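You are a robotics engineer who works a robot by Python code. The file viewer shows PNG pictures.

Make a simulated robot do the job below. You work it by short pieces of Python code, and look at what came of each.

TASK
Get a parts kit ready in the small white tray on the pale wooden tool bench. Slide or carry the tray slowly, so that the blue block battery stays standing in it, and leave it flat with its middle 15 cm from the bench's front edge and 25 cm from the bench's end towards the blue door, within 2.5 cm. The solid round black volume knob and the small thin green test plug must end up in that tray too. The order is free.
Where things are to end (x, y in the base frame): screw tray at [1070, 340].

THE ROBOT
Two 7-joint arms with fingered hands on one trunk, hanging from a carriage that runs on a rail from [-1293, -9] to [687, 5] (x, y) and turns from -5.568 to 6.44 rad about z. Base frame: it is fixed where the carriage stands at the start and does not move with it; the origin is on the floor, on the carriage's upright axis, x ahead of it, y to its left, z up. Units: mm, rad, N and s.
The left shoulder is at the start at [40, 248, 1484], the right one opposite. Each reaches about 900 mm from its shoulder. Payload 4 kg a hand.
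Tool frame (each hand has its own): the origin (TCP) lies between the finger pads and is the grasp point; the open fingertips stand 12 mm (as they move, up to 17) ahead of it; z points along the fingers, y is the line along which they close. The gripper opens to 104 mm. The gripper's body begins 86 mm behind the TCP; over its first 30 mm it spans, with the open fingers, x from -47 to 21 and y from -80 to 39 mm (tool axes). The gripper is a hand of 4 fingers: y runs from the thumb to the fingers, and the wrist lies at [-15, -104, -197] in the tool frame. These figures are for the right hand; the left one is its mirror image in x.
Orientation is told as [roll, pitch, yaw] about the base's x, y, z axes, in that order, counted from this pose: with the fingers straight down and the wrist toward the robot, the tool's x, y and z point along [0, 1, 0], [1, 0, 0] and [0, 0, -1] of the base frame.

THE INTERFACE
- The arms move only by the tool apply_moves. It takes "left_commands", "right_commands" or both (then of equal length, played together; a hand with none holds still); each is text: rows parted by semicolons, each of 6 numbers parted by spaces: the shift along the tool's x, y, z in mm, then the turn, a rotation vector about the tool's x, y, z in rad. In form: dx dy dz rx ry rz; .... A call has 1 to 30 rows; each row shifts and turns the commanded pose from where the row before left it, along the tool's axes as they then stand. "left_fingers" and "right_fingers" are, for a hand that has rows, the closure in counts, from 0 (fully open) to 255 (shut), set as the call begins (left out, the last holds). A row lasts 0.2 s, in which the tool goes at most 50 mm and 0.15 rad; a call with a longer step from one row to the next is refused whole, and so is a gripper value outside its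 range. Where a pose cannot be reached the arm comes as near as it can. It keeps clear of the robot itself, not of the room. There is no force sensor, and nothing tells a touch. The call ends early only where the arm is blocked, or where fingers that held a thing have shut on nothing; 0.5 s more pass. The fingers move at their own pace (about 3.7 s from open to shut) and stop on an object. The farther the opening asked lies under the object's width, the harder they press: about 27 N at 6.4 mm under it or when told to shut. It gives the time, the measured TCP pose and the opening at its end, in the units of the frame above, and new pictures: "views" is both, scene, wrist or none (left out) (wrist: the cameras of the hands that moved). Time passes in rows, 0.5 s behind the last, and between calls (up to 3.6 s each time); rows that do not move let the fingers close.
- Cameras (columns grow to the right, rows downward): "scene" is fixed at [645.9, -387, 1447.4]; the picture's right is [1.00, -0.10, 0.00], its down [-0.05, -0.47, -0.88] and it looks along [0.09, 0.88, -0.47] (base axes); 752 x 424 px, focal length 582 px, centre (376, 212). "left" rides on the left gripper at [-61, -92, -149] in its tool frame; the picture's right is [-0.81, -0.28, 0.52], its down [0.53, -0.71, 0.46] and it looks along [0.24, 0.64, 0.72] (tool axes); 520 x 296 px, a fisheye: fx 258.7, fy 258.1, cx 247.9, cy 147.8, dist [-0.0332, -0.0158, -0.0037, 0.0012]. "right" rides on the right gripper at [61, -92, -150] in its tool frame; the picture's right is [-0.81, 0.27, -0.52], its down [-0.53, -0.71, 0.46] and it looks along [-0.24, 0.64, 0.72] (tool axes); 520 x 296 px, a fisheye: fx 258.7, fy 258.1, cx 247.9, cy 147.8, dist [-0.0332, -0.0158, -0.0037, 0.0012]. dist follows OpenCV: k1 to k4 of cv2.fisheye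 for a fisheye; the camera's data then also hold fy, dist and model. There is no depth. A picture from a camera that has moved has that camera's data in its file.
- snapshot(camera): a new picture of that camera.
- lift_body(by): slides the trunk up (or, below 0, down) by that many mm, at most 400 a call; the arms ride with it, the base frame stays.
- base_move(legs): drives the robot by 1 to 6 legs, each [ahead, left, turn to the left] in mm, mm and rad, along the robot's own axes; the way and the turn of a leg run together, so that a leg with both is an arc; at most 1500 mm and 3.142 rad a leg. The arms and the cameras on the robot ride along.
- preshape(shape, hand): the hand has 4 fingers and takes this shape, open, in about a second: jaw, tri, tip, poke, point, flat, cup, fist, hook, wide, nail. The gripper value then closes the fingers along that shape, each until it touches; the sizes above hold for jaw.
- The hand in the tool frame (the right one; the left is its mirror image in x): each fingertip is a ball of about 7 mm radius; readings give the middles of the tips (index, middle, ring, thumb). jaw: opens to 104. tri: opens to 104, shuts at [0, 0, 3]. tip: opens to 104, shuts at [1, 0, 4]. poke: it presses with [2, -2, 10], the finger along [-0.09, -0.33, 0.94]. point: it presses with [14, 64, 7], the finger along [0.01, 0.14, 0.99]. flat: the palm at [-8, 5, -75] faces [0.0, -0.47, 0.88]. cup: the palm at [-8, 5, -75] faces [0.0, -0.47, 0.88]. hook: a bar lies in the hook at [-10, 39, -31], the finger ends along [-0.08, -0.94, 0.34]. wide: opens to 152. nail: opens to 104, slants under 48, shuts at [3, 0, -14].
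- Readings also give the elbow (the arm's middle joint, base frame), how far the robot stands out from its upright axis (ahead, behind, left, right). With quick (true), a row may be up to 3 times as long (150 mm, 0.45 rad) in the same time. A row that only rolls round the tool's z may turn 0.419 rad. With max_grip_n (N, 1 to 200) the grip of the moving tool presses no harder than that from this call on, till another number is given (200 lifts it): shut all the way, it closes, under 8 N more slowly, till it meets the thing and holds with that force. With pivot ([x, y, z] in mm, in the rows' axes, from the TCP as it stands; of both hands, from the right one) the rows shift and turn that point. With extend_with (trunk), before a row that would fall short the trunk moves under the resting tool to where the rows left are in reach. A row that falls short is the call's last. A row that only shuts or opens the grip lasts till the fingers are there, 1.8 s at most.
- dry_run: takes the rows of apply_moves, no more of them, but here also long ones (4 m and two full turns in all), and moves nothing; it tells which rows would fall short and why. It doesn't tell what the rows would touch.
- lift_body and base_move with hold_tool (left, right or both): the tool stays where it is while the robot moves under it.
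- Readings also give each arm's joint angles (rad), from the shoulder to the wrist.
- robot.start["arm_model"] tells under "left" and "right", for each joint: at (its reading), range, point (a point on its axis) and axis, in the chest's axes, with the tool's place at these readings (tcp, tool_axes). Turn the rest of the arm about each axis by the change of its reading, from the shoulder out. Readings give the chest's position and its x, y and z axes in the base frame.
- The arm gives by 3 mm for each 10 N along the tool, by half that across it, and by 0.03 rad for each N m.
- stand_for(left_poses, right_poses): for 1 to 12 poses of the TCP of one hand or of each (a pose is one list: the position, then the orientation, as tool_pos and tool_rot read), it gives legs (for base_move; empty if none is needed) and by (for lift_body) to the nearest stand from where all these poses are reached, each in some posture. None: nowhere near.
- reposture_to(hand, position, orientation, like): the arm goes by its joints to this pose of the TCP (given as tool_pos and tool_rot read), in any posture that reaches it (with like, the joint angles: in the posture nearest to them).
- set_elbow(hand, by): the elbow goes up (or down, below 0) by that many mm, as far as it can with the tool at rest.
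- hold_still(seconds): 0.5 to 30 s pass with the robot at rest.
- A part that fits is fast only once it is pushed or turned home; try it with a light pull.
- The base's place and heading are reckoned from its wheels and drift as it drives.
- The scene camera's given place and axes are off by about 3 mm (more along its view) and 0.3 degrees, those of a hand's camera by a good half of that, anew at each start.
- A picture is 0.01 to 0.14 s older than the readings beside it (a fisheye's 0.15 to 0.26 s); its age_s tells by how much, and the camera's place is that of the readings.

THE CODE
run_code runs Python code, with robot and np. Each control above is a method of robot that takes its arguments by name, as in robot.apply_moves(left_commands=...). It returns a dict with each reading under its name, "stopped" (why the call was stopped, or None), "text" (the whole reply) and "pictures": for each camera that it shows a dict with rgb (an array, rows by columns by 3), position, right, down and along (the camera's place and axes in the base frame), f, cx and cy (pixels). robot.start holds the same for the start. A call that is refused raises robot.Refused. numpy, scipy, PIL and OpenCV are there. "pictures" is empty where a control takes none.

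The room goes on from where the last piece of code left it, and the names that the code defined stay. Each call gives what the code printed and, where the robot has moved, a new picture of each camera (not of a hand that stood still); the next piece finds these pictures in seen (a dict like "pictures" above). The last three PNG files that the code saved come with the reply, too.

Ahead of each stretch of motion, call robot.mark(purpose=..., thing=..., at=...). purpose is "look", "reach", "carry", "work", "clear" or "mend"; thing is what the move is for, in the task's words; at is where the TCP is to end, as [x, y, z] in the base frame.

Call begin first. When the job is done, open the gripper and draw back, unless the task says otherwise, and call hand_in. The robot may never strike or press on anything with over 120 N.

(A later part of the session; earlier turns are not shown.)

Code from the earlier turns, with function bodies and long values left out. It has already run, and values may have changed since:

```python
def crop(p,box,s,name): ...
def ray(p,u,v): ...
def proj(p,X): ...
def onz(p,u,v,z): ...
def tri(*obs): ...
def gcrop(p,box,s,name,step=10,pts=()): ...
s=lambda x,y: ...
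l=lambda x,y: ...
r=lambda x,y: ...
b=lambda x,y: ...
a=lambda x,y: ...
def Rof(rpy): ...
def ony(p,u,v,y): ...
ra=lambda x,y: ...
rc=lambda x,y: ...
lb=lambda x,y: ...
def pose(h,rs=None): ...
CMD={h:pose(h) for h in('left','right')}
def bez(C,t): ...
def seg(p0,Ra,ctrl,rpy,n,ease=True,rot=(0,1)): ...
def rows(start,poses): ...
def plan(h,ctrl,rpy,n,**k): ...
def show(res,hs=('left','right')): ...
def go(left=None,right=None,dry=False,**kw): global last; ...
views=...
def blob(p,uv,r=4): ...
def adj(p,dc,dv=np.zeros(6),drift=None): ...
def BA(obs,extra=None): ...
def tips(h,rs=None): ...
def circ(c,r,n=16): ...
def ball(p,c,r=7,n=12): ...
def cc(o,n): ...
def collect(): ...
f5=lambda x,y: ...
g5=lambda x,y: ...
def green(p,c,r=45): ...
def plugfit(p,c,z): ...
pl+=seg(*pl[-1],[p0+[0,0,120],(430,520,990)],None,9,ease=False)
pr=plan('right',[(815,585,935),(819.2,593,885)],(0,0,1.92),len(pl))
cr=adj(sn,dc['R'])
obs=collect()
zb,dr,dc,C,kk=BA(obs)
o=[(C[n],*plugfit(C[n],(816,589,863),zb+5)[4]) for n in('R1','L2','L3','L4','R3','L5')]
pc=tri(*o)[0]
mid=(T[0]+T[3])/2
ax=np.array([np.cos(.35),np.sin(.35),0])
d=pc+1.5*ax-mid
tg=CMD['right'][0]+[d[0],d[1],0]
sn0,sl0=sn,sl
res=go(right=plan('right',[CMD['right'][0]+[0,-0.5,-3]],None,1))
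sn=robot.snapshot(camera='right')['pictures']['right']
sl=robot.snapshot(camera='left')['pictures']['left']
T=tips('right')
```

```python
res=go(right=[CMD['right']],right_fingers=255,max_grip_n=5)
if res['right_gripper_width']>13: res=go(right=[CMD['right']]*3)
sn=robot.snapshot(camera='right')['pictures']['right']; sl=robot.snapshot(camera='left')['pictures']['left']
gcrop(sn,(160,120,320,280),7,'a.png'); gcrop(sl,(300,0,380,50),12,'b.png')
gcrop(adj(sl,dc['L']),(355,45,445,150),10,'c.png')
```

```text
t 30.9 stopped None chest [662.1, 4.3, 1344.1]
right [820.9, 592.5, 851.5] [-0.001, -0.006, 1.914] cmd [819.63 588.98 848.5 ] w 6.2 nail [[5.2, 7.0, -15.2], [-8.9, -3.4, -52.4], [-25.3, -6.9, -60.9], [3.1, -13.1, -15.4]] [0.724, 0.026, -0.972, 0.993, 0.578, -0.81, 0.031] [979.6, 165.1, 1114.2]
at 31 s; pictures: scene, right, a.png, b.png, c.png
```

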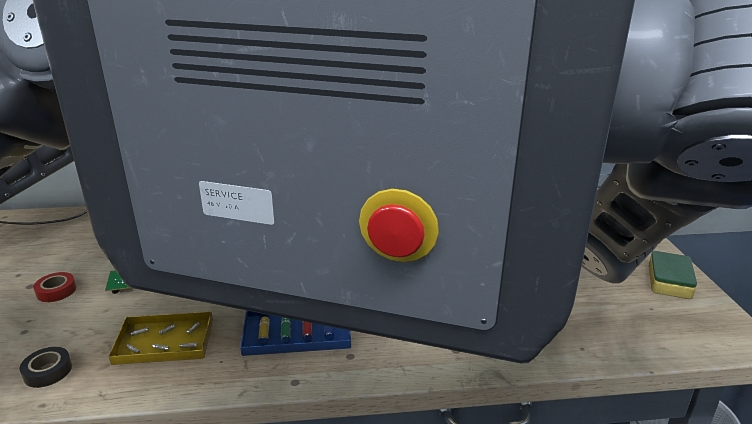

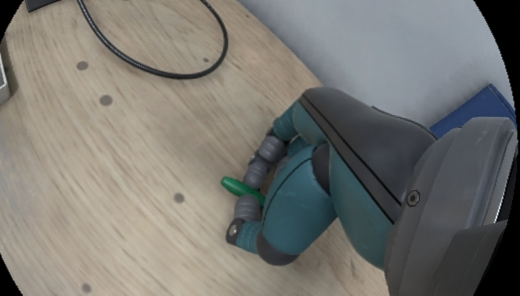

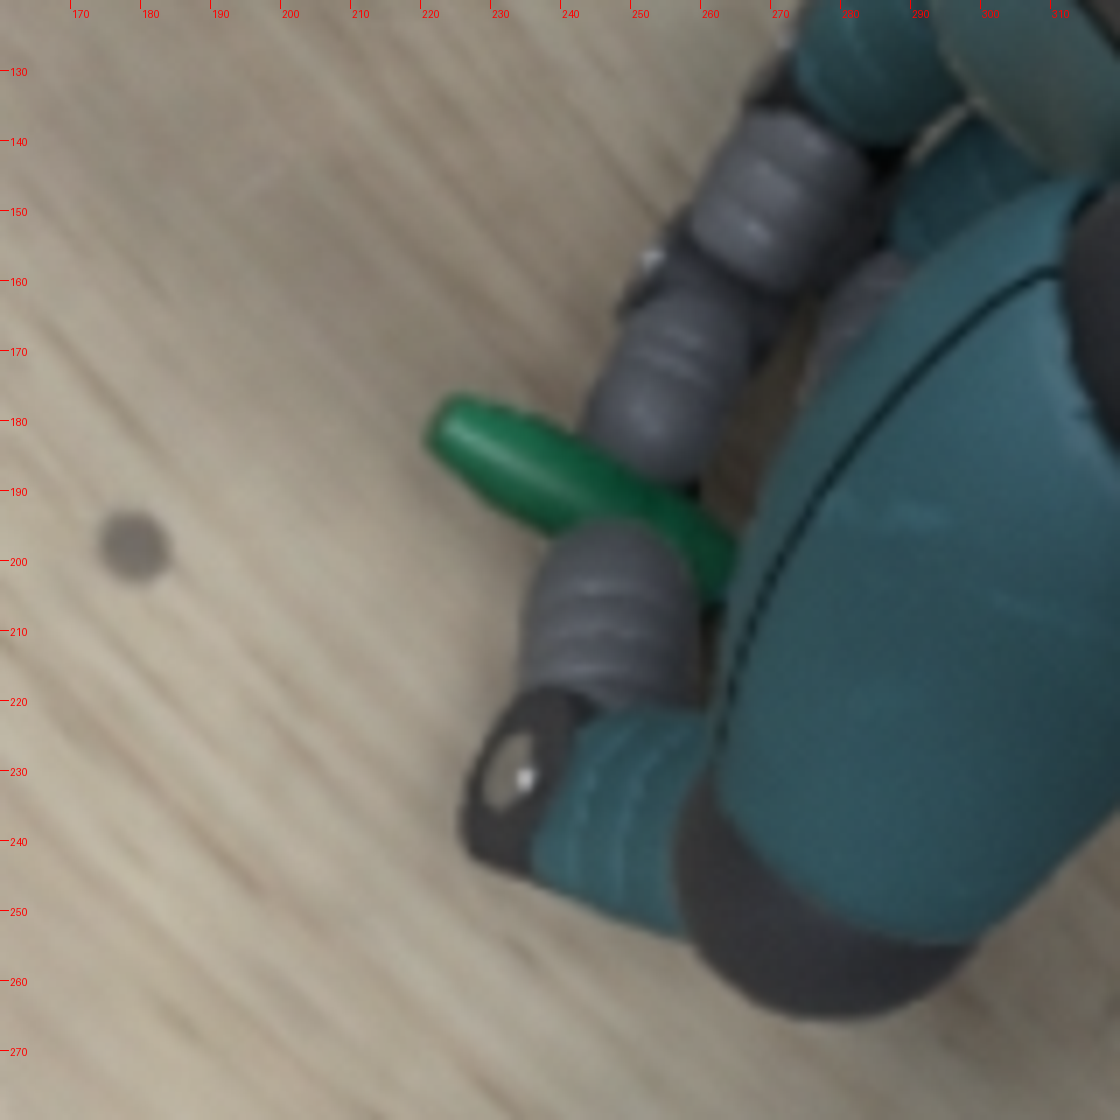

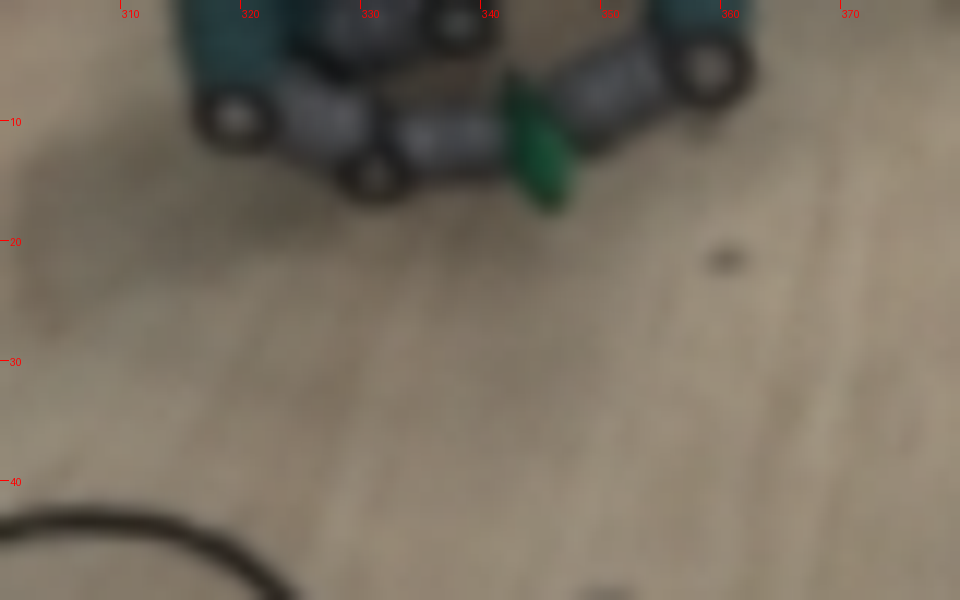

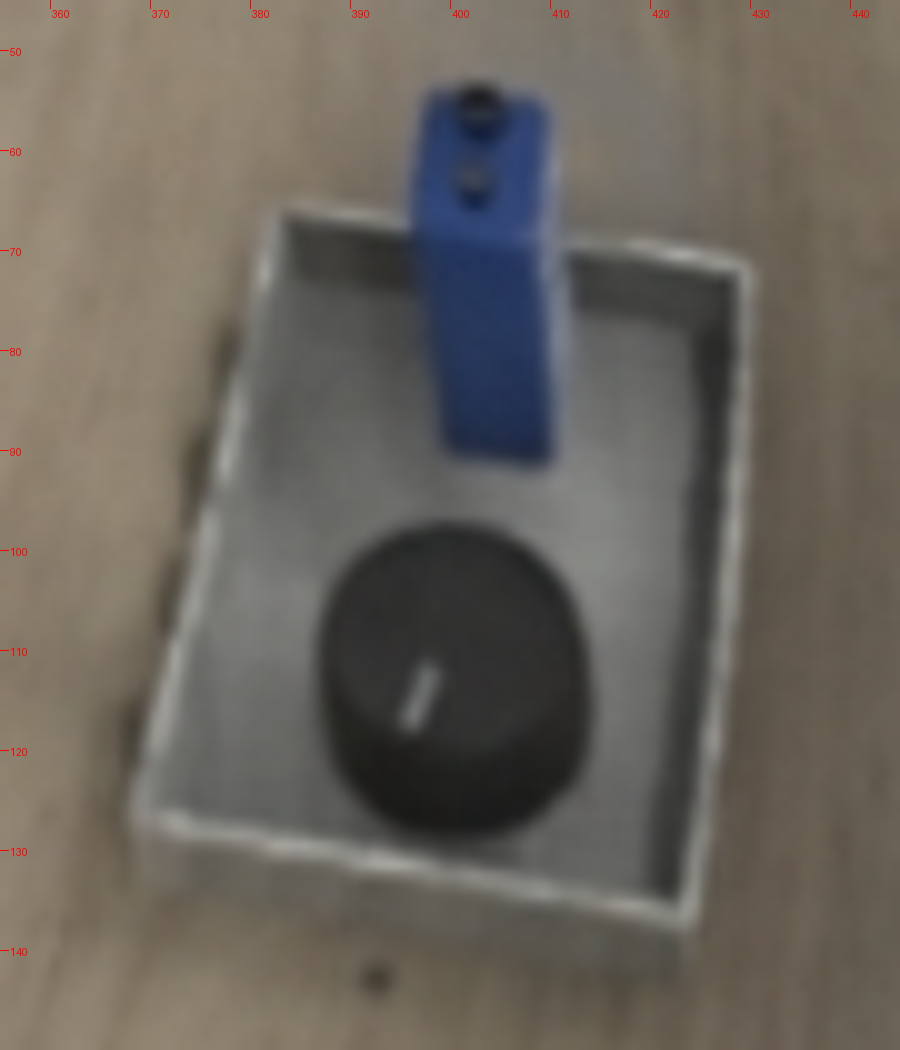

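```python
robot.mark(purpose="carry",thing="green test plug",at=[596,481,872])
p0,Q=CMD['right']
pr=[(p0+[0,0,z],Q) for z in(8,16,24,33)]
tg=np.array([597,480.5,900.])
rest=seg(*pr[-1],[p0+[0,0,110],tg+[0,10,85],tg],(0,0,np.pi/2),13,rot=(0.05,0.9))
pr+=rest
print(np.array([p for p,_ in pr]))
res=go(right=pr)
sn=robot.snapshot(camera='right')['pictures']['right']; sl=robot.snapshot(camera='left')['pictures']['left']
T=tips('right');print(T)
gcrop(sn,(130,110,330,296),6,'a.png'); gcrop(sl,(320,30,460,160),8,'b.png')
```

```text
[[819.63 588.98 856.5 ]
 [819.63 588.98 864.5 ]
 [819.63 588.98 872.5 ]
 [819.63 588.98 881.5 ]
 [818.8  588.61 889.56]
 [813.32 586.18 903.15]
 [800.01 580.24 918.32]
 [779.39 570.98 931.79]
 [753.48 559.25 942.3 ]
 [724.34 545.91 949.32]
 [693.96 531.79 952.5 ]
 [664.34 517.73 951.48]
 [637.6  504.61 945.89]
 [616.17 493.48 935.51]
 [602.73 485.64 921.41]
 [597.7  481.76 907.99]
 [597.   480.5  900.  ]]
t 34.8 stopped None chest [663.1, 4.1, 1344.3]
right [595.8, 481.1, 902.2] [0.001, -0.001, 1.571] cmd [597.  480.5 900. ] w 5.0 nail [[3.8, 6.9, -13.8], [-9.4, -3.8, -57.1], [-25.4, -4.6, -63.9], [3.5, -12.7, -15.2]] [0.822, -0.18, -1.531, 1.299, 0.218, -1.262, 1.199] [912.4, 195.6, 1131.8]
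[array([592.01, 487.99, 916.01]), array([605.26, 477.24, 959.29]), array([621.26, 476.44, 966.07]), array([592.32, 468.38, 917.39])]
at 35 s; pictures: scene, right, a.png, b.png
```

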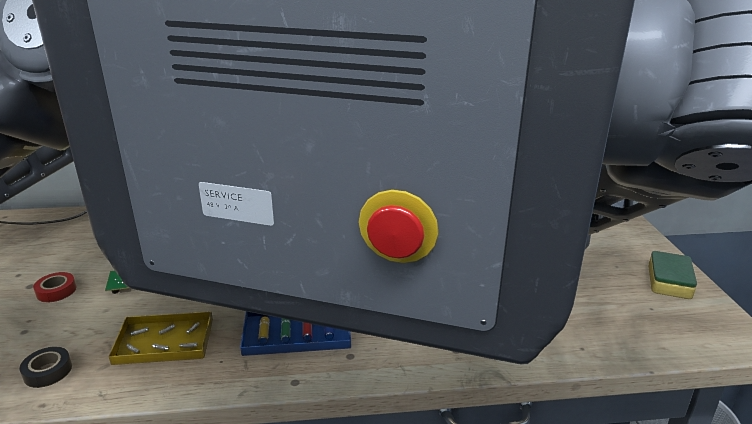

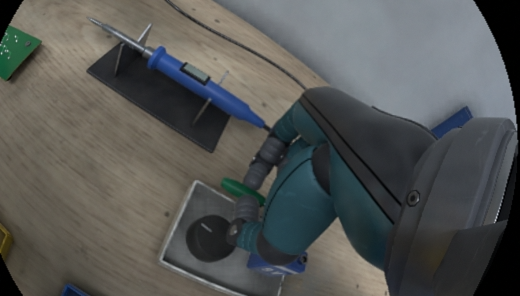

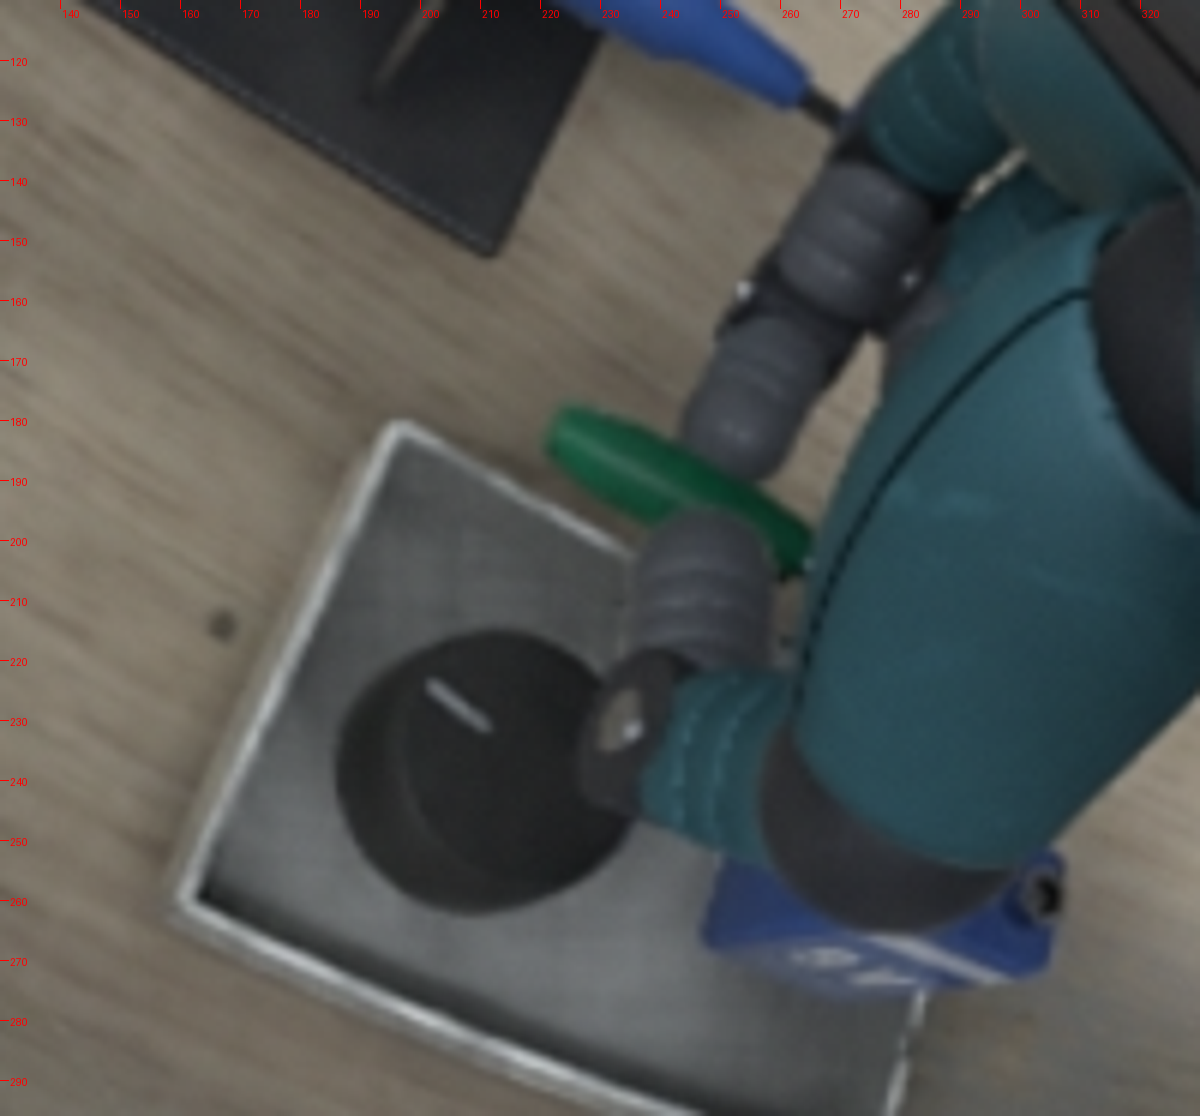

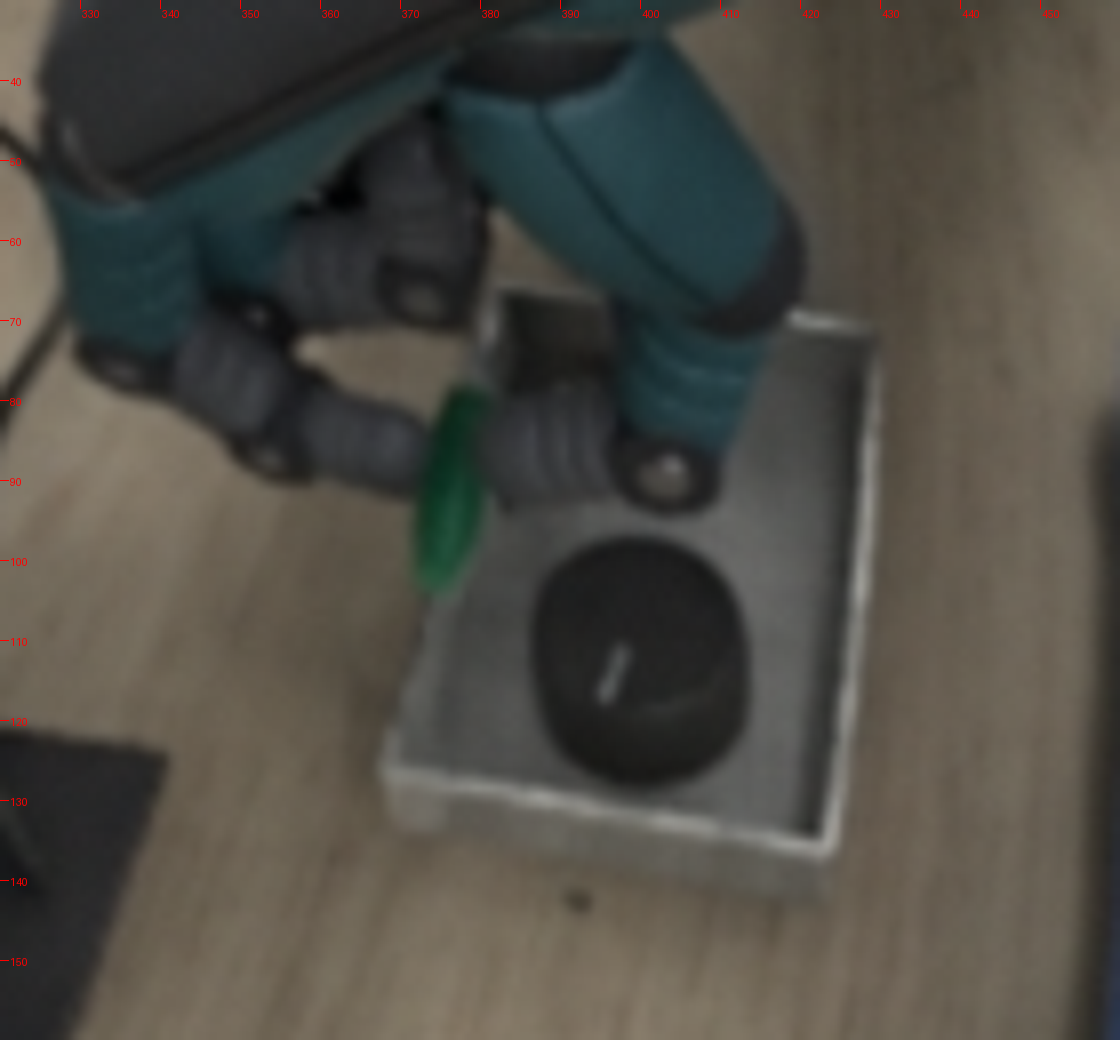

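```python
cr,cl=adj(sn,dc['R']),adj(sl,dc['L'])
fa=lambda x,y:(cr,130+x/6,110+y/6); fb=lambda x,y:(cl,320+x/8,30+y/8)
print('BL',tri(fa(398,427),fb(388,770)),onz(*fa(398,427),875.3),'FL',tri(fa(186,900),fb(830,850)),onz(*fa(186,900),875.3), onz(*fa(625,553),875.3))
print('knob mark',tri(fa(458,705),fb(614,674)))
print('knob top c',onz(*fa(520,755),878),onz(*fb(636,633),878))
print('plug end',tri(fa(558,427),fb(438,580)),'plug other',tri(fa(808,562),fb(468,392)))
print('term',onz(*fa(1043,897),910))
```

```text
BL (array([565.1, 489.2, 875.3]), [0.7, 0.7]) [564.7  488.48 875.3 ] FL (array([565.4, 419.3, 876.5]), [0.2, 0.2]) [565.49 419.33 875.3 ] [600.45 489.31 875.3 ]
knob mark (array([585.9, 457. , 878.9]), [0.5, 0.5])
knob top c [595.65 454.69 878.  ] [594.69 455.4  878.  ]
plug end (array([574.7, 478.4, 912.2]), [0.3, 0.3]) plug other (array([610. , 481.1, 910.2]), [0.4, 0.4])
term [654.79 454.3  910.  ]
at 35 s; pictures: none, as the robot has not moved
```

```python
tg=CMD['right'][0]+[0.5,-0.5,-29.5]
robot.mark(purpose="carry",thing="green test plug",at=[round(x) for x in tg])
res=go(right=plan('right',[tg],None,5))
sn=robot.snapshot(camera='right')['pictures']['right']; sl=robot.snapshot(camera='left')['pictures']['left']
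T=tips('right');print(T)
gcrop(sn,(130,110,330,296),6,'a.png'); gcrop(sl,(320,30,460,160),8,'b.png')
```

```text
t 36.1 stopped None chest [663.0, 4.1, 1344.3]
right [597.5, 481.6, 872.0] [0.001, -0.001, 1.571] cmd [597.5 480.  870.5] w 5.0 nail [[3.8, 6.9, -13.8], [-9.4, -3.8, -57.1], [-25.4, -4.6, -63.9], [3.5, -12.7, -15.2]] [0.787, -0.194, -1.55, 1.222, 0.185, -1.194, 1.208] [907.1, 186.6, 1123.0]
[array([593.71, 488.49, 885.81]), array([606.96, 477.74, 929.09]), array([622.96, 476.94, 935.87]), array([594.02, 468.88, 887.19])]
at 36 s; pictures: scene, right, a.png, b.png
```

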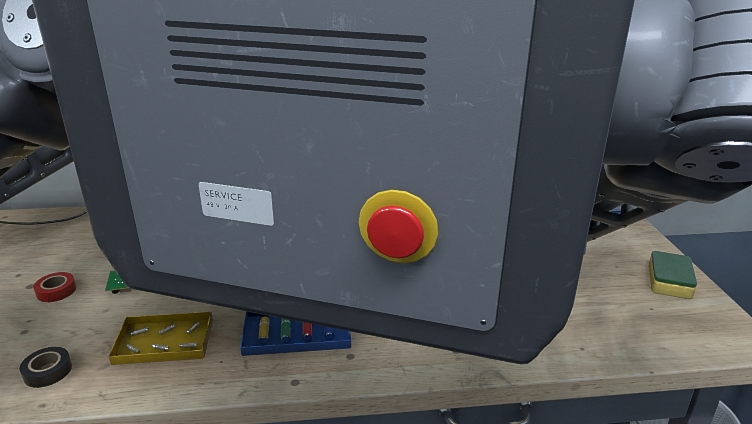

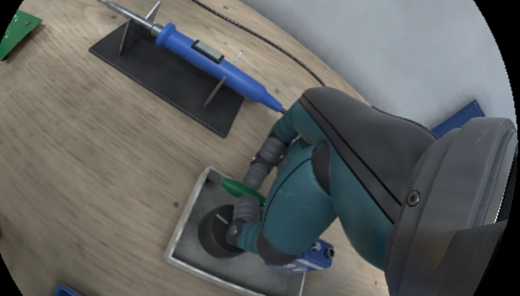

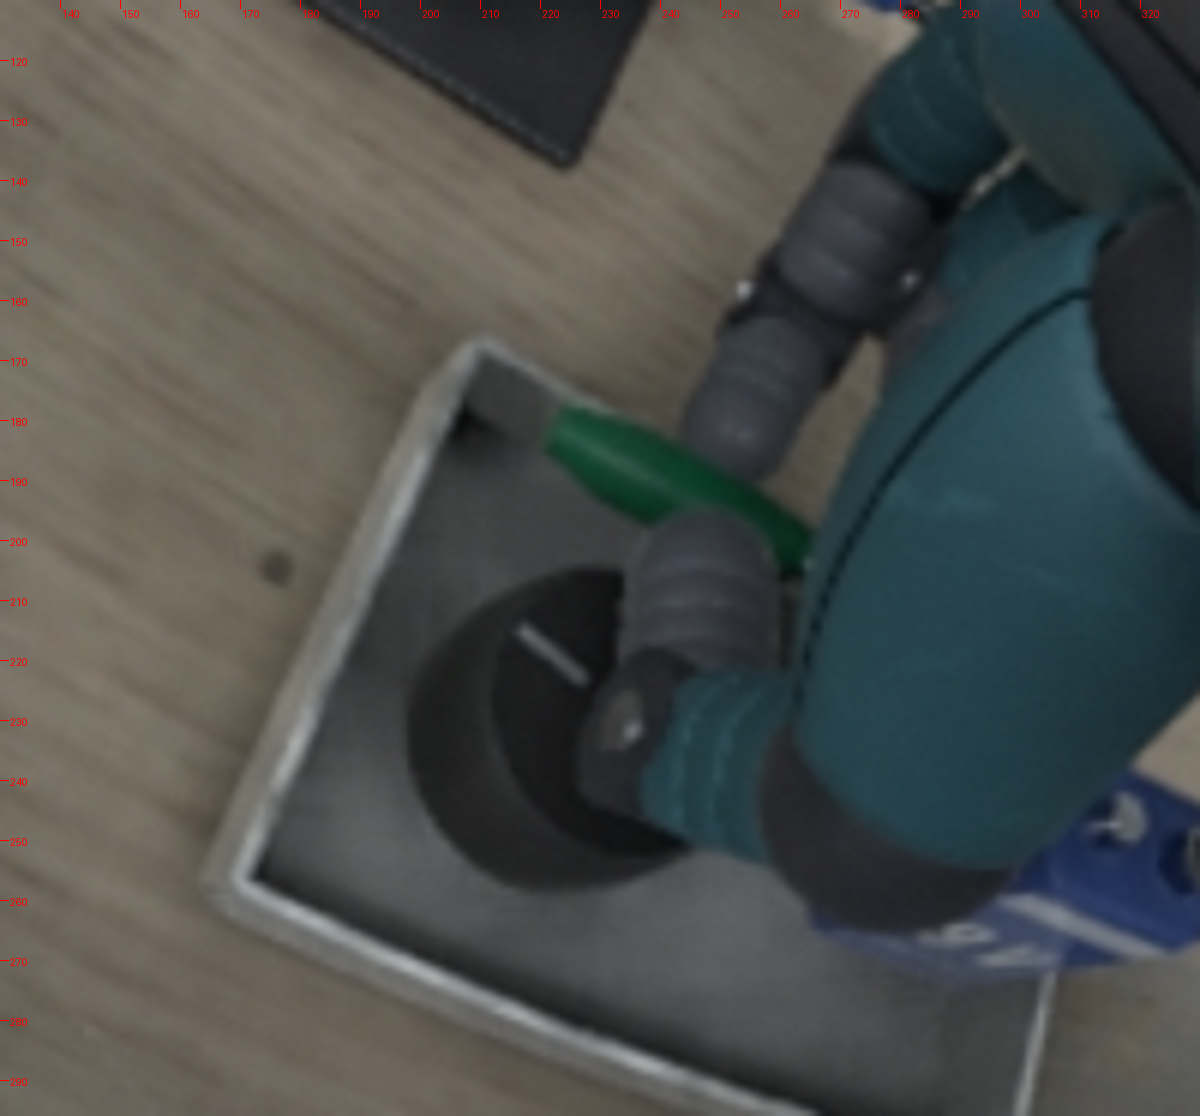

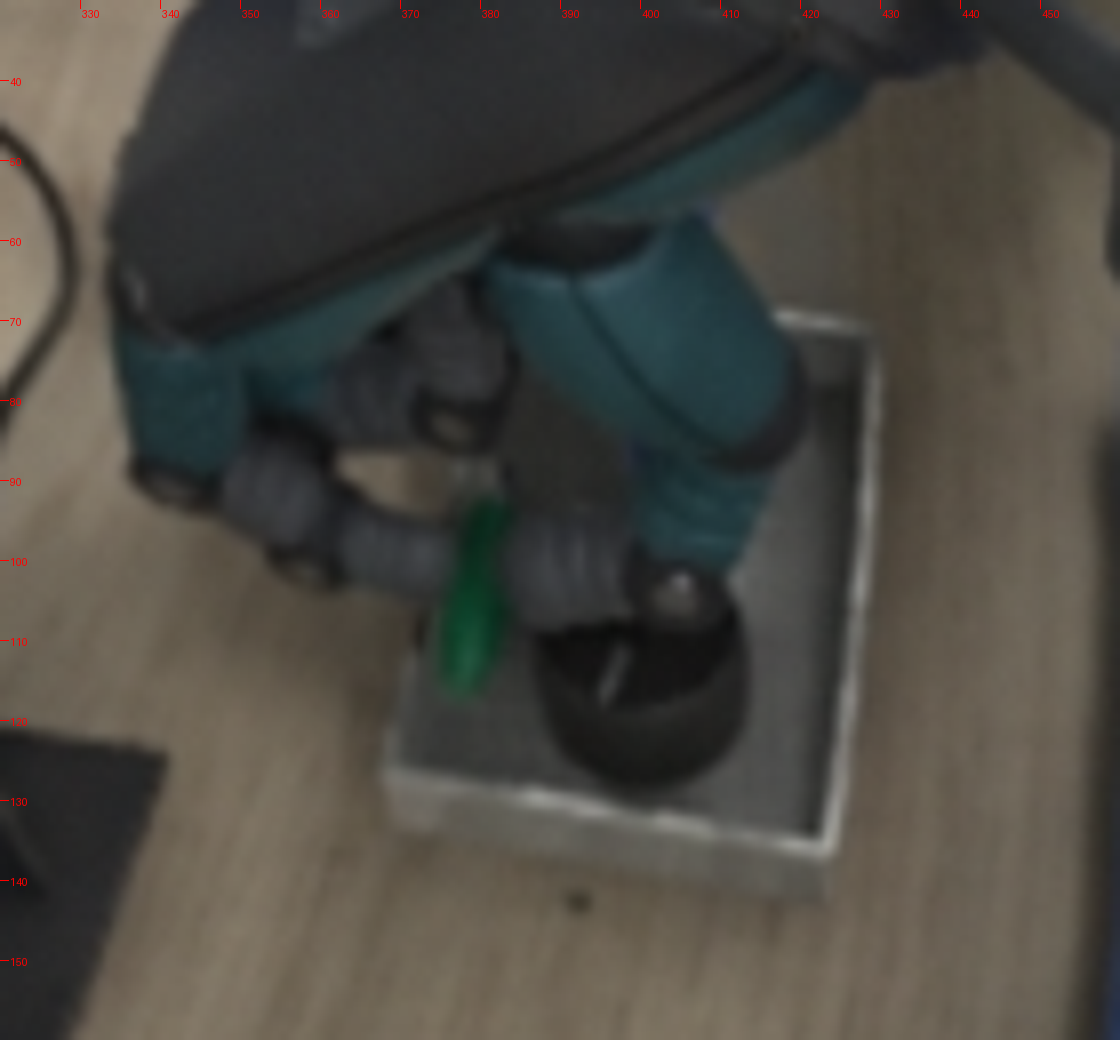

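```python
robot.mark(purpose="clear",thing="green test plug",at=[606,455,931])
res=go(right=[CMD['right']]*2,right_fingers=204)
sn=robot.snapshot(camera='right')['pictures']['right']; sl=robot.snapshot(camera='left')['pictures']['left']
gcrop(sn,(130,110,330,296),6,'a.png'); gcrop(sl,(320,30,460,160),8,'b.png')
```

```text
t 37.7 stopped None chest [663.1, 4.0, 1344.2]
right [596.7, 482.0, 871.5] [0.001, 0.001, 1.571] cmd [597.5 480.  870.5] w 25.8 nail [[2.8, 17.9, -12.9], [-9.1, -3.3, -46.8], [-24.7, -7.1, -55.0], [1.5, -23.6, -16.6]] [0.787, -0.192, -1.55, 1.223, 0.185, -1.196, 1.21] [906.2, 188.3, 1124.1]
at 38 s; pictures: scene, right, a.png, b.png
```

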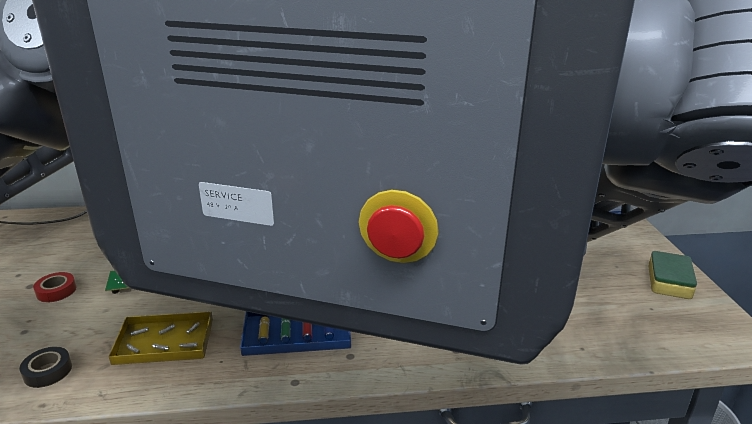

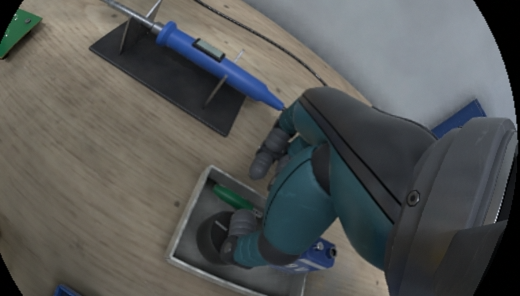

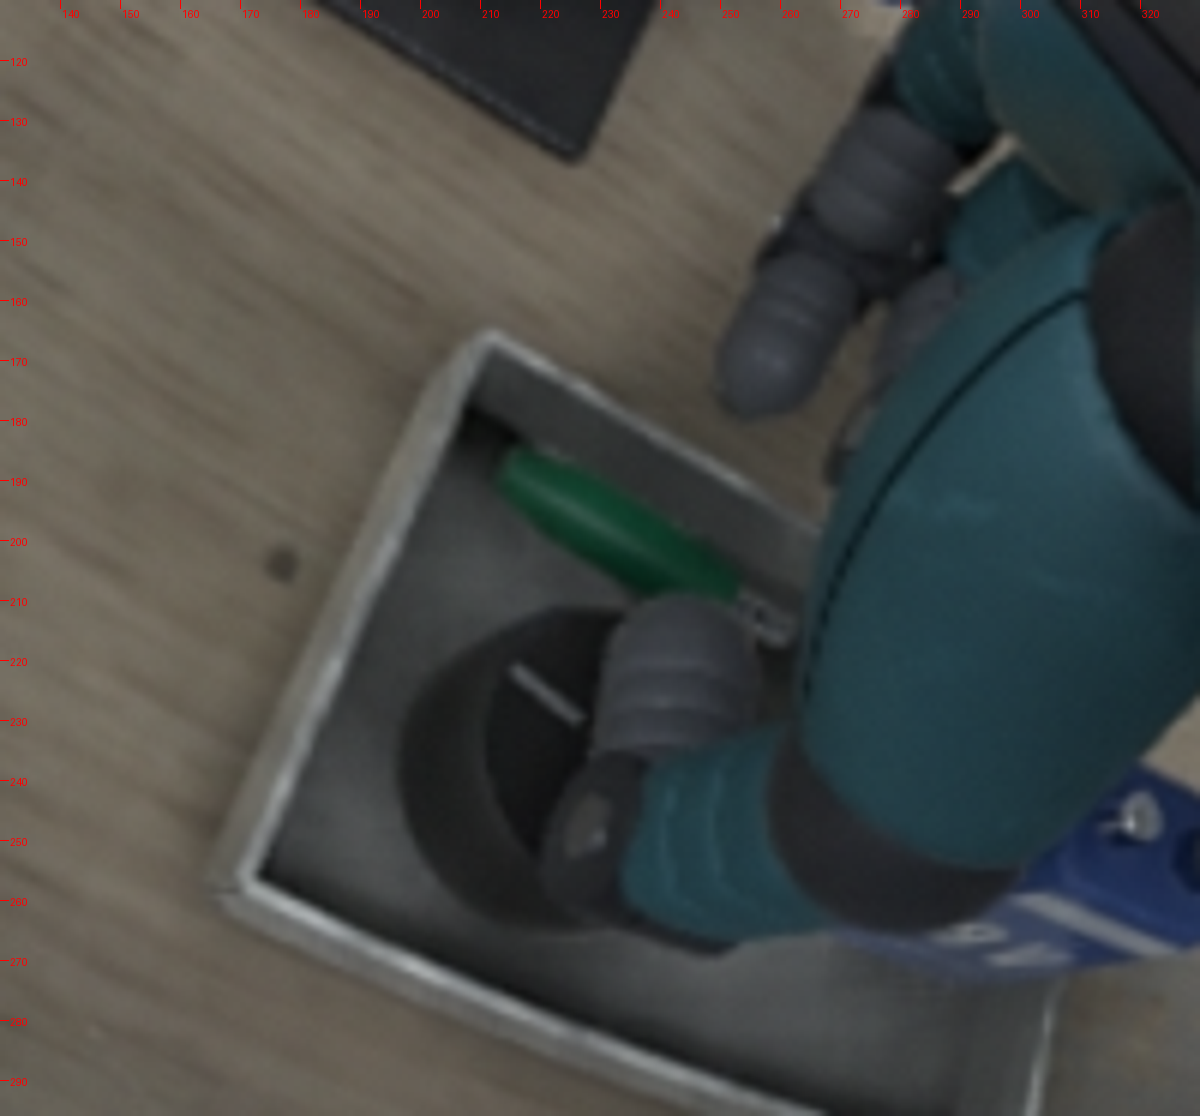

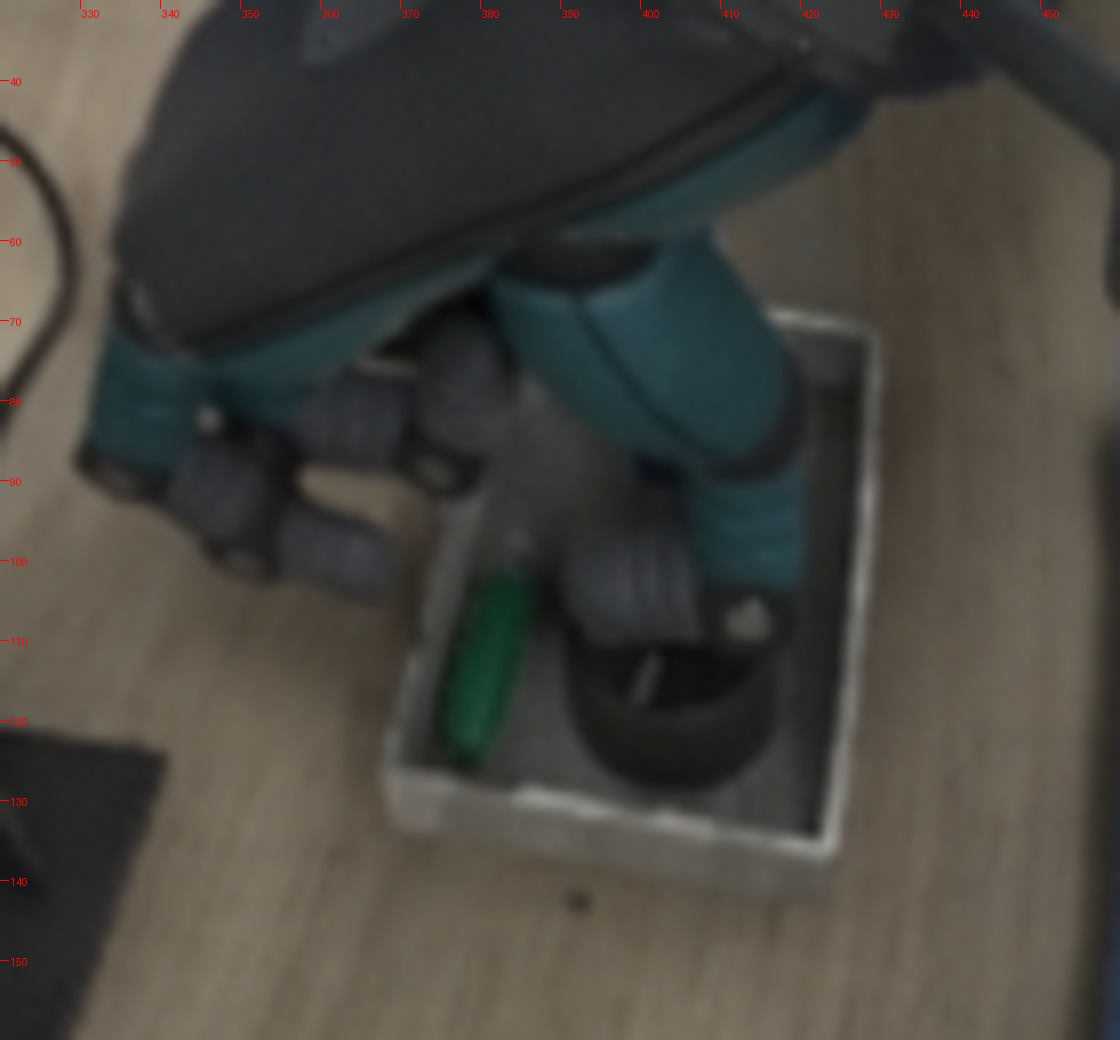

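```python
robot.mark(purpose="reach",thing="small white tray",at=[607,455,873])
p0=CMD['right'][0]
res=go(right=plan('right',[p0+[0,0,50],p0+[0,0,60],(607,453.5,931)],None,6))
res=robot.preshape(shape='jaw',hand='right'); last=res; show(res,['right'])
sn=robot.snapshot(camera='right')['pictures']['right']; sl=robot.snapshot(camera='left')['pictures']['left']
gcrop(sn,(130,110,330,296),6,'a.png'); gcrop(sl,(320,30,460,160),8,'b.png')
```

```text
t 39.4 stopped None chest [663.0, 4.1, 1343.9]
right [609.6, 453.8, 933.7] [0.001, -0.001, 1.571] cmd [607.  453.5 931. ] w 20.4 nail [[2.8, 17.9, -12.9], [-9.1, -3.3, -46.8], [-24.7, -7.1, -55.0], [2.7, -17.8, -15.2]] [0.827, -0.098, -1.515, 1.503, 0.222, -1.386, 1.21] [940.3, 192.7, 1128.8]
t 40.3 stopped None chest [663.1, 4.1, 1343.9]
right [609.4, 453.8, 933.6] [0.001, -0.001, 1.571] cmd [607.  453.5 931. ] w 96.8 jaw [[5.0, 55.0, 4.4], [-10.5, 56.8, 4.7], [-27.2, 53.0, 2.0], [1.2, -57.0, 2.1]] [0.827, -0.099, -1.515, 1.503, 0.223, -1.384, 1.21] [940.3, 192.7, 1128.8]
at 41 s; pictures: scene, right, a.png, b.png
```

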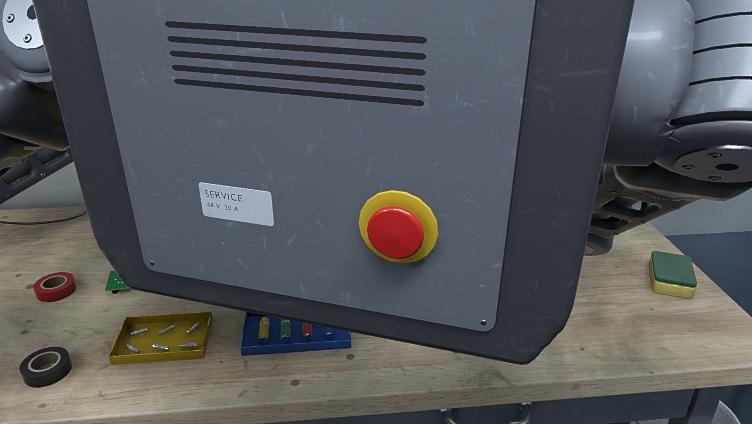

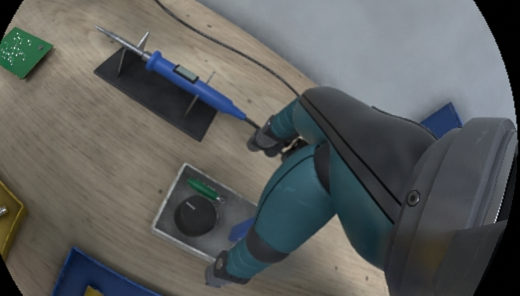

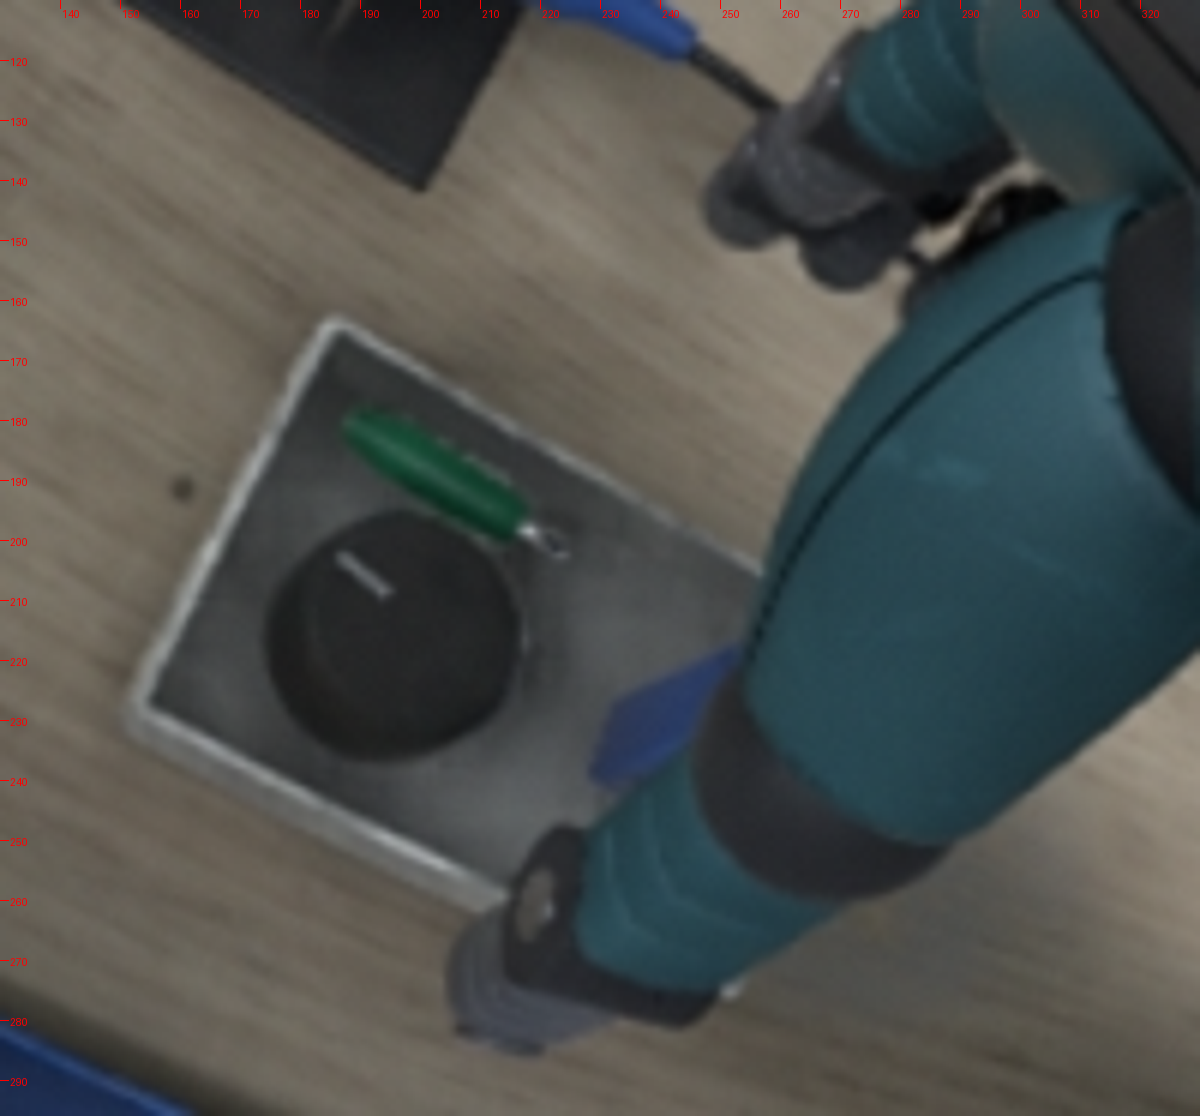

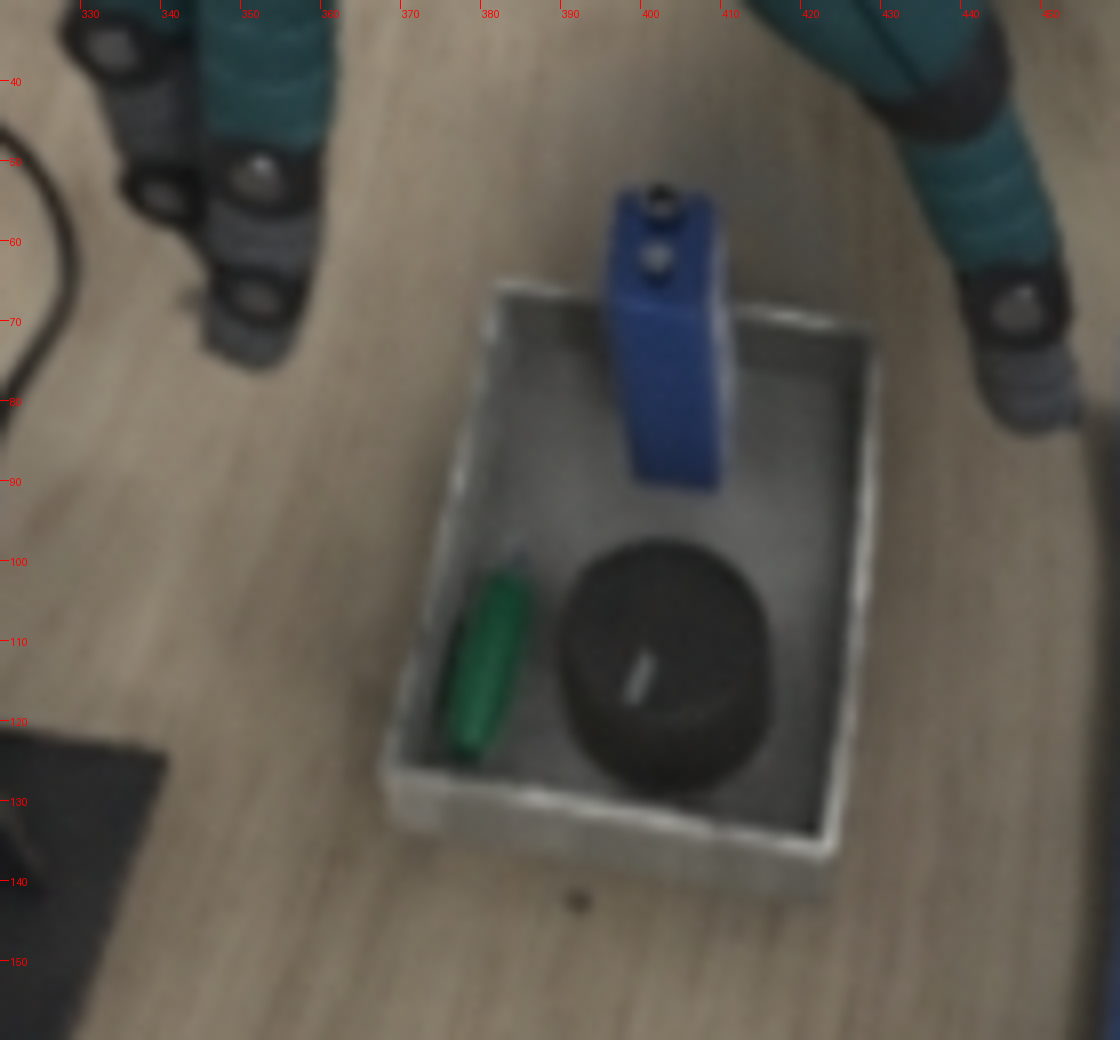

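```python
for n,q in dict(front1=(500,812),front2=(1490,735),end1=(1275,425),end2=(1500,640)).items(): print(n,onz(C['S'],q[0]/2,q[1]/2,zb))
robot.mark(purpose="reach",thing="small white tray",at=[609,455,873])
res=go(right=plan('right',[(607.5,454,871.8)],None,6),right_fingers=45,max_grip_n=7)
sn=robot.snapshot(camera='right')['pictures']['right']; sl=robot.snapshot(camera='left')['pictures']['left']
print(tips('right'))
gcrop(sn,(130,110,330,296),6,'a.png'); gcrop(sl,(320,30,460,160),8,'b.png')
```

```text
front1 [536.33 179.7  858.98]
front2 [1238.54  184.58  858.98]
end1 [1320.45  655.04  858.98]
end2 [1318.02  285.7   858.98]
t 43.7 stopped None chest [663.0, 4.1, 1344.0]
right [607.5, 454.9, 873.6] [0.001, 0.001, 1.571] cmd [607.5 454.  871.8] w 90.0 jaw [[5.3, 46.1, 6.6], [-11.3, 50.4, 4.4], [-28.4, 51.2, 1.2], [-0.8, -50.4, 2.7]] [0.777, -0.117, -1.574, 1.365, 0.169, -1.255, 1.248] [928.0, 178.4, 1118.4]
[array([602.18, 500.99, 866.96]), array([618.79, 505.3 , 869.14]), array([635.89, 506.1 , 872.32]), array([608.31, 404.5 , 870.95])]
at 44 s; pictures: scene, right, a.png, b.png
```

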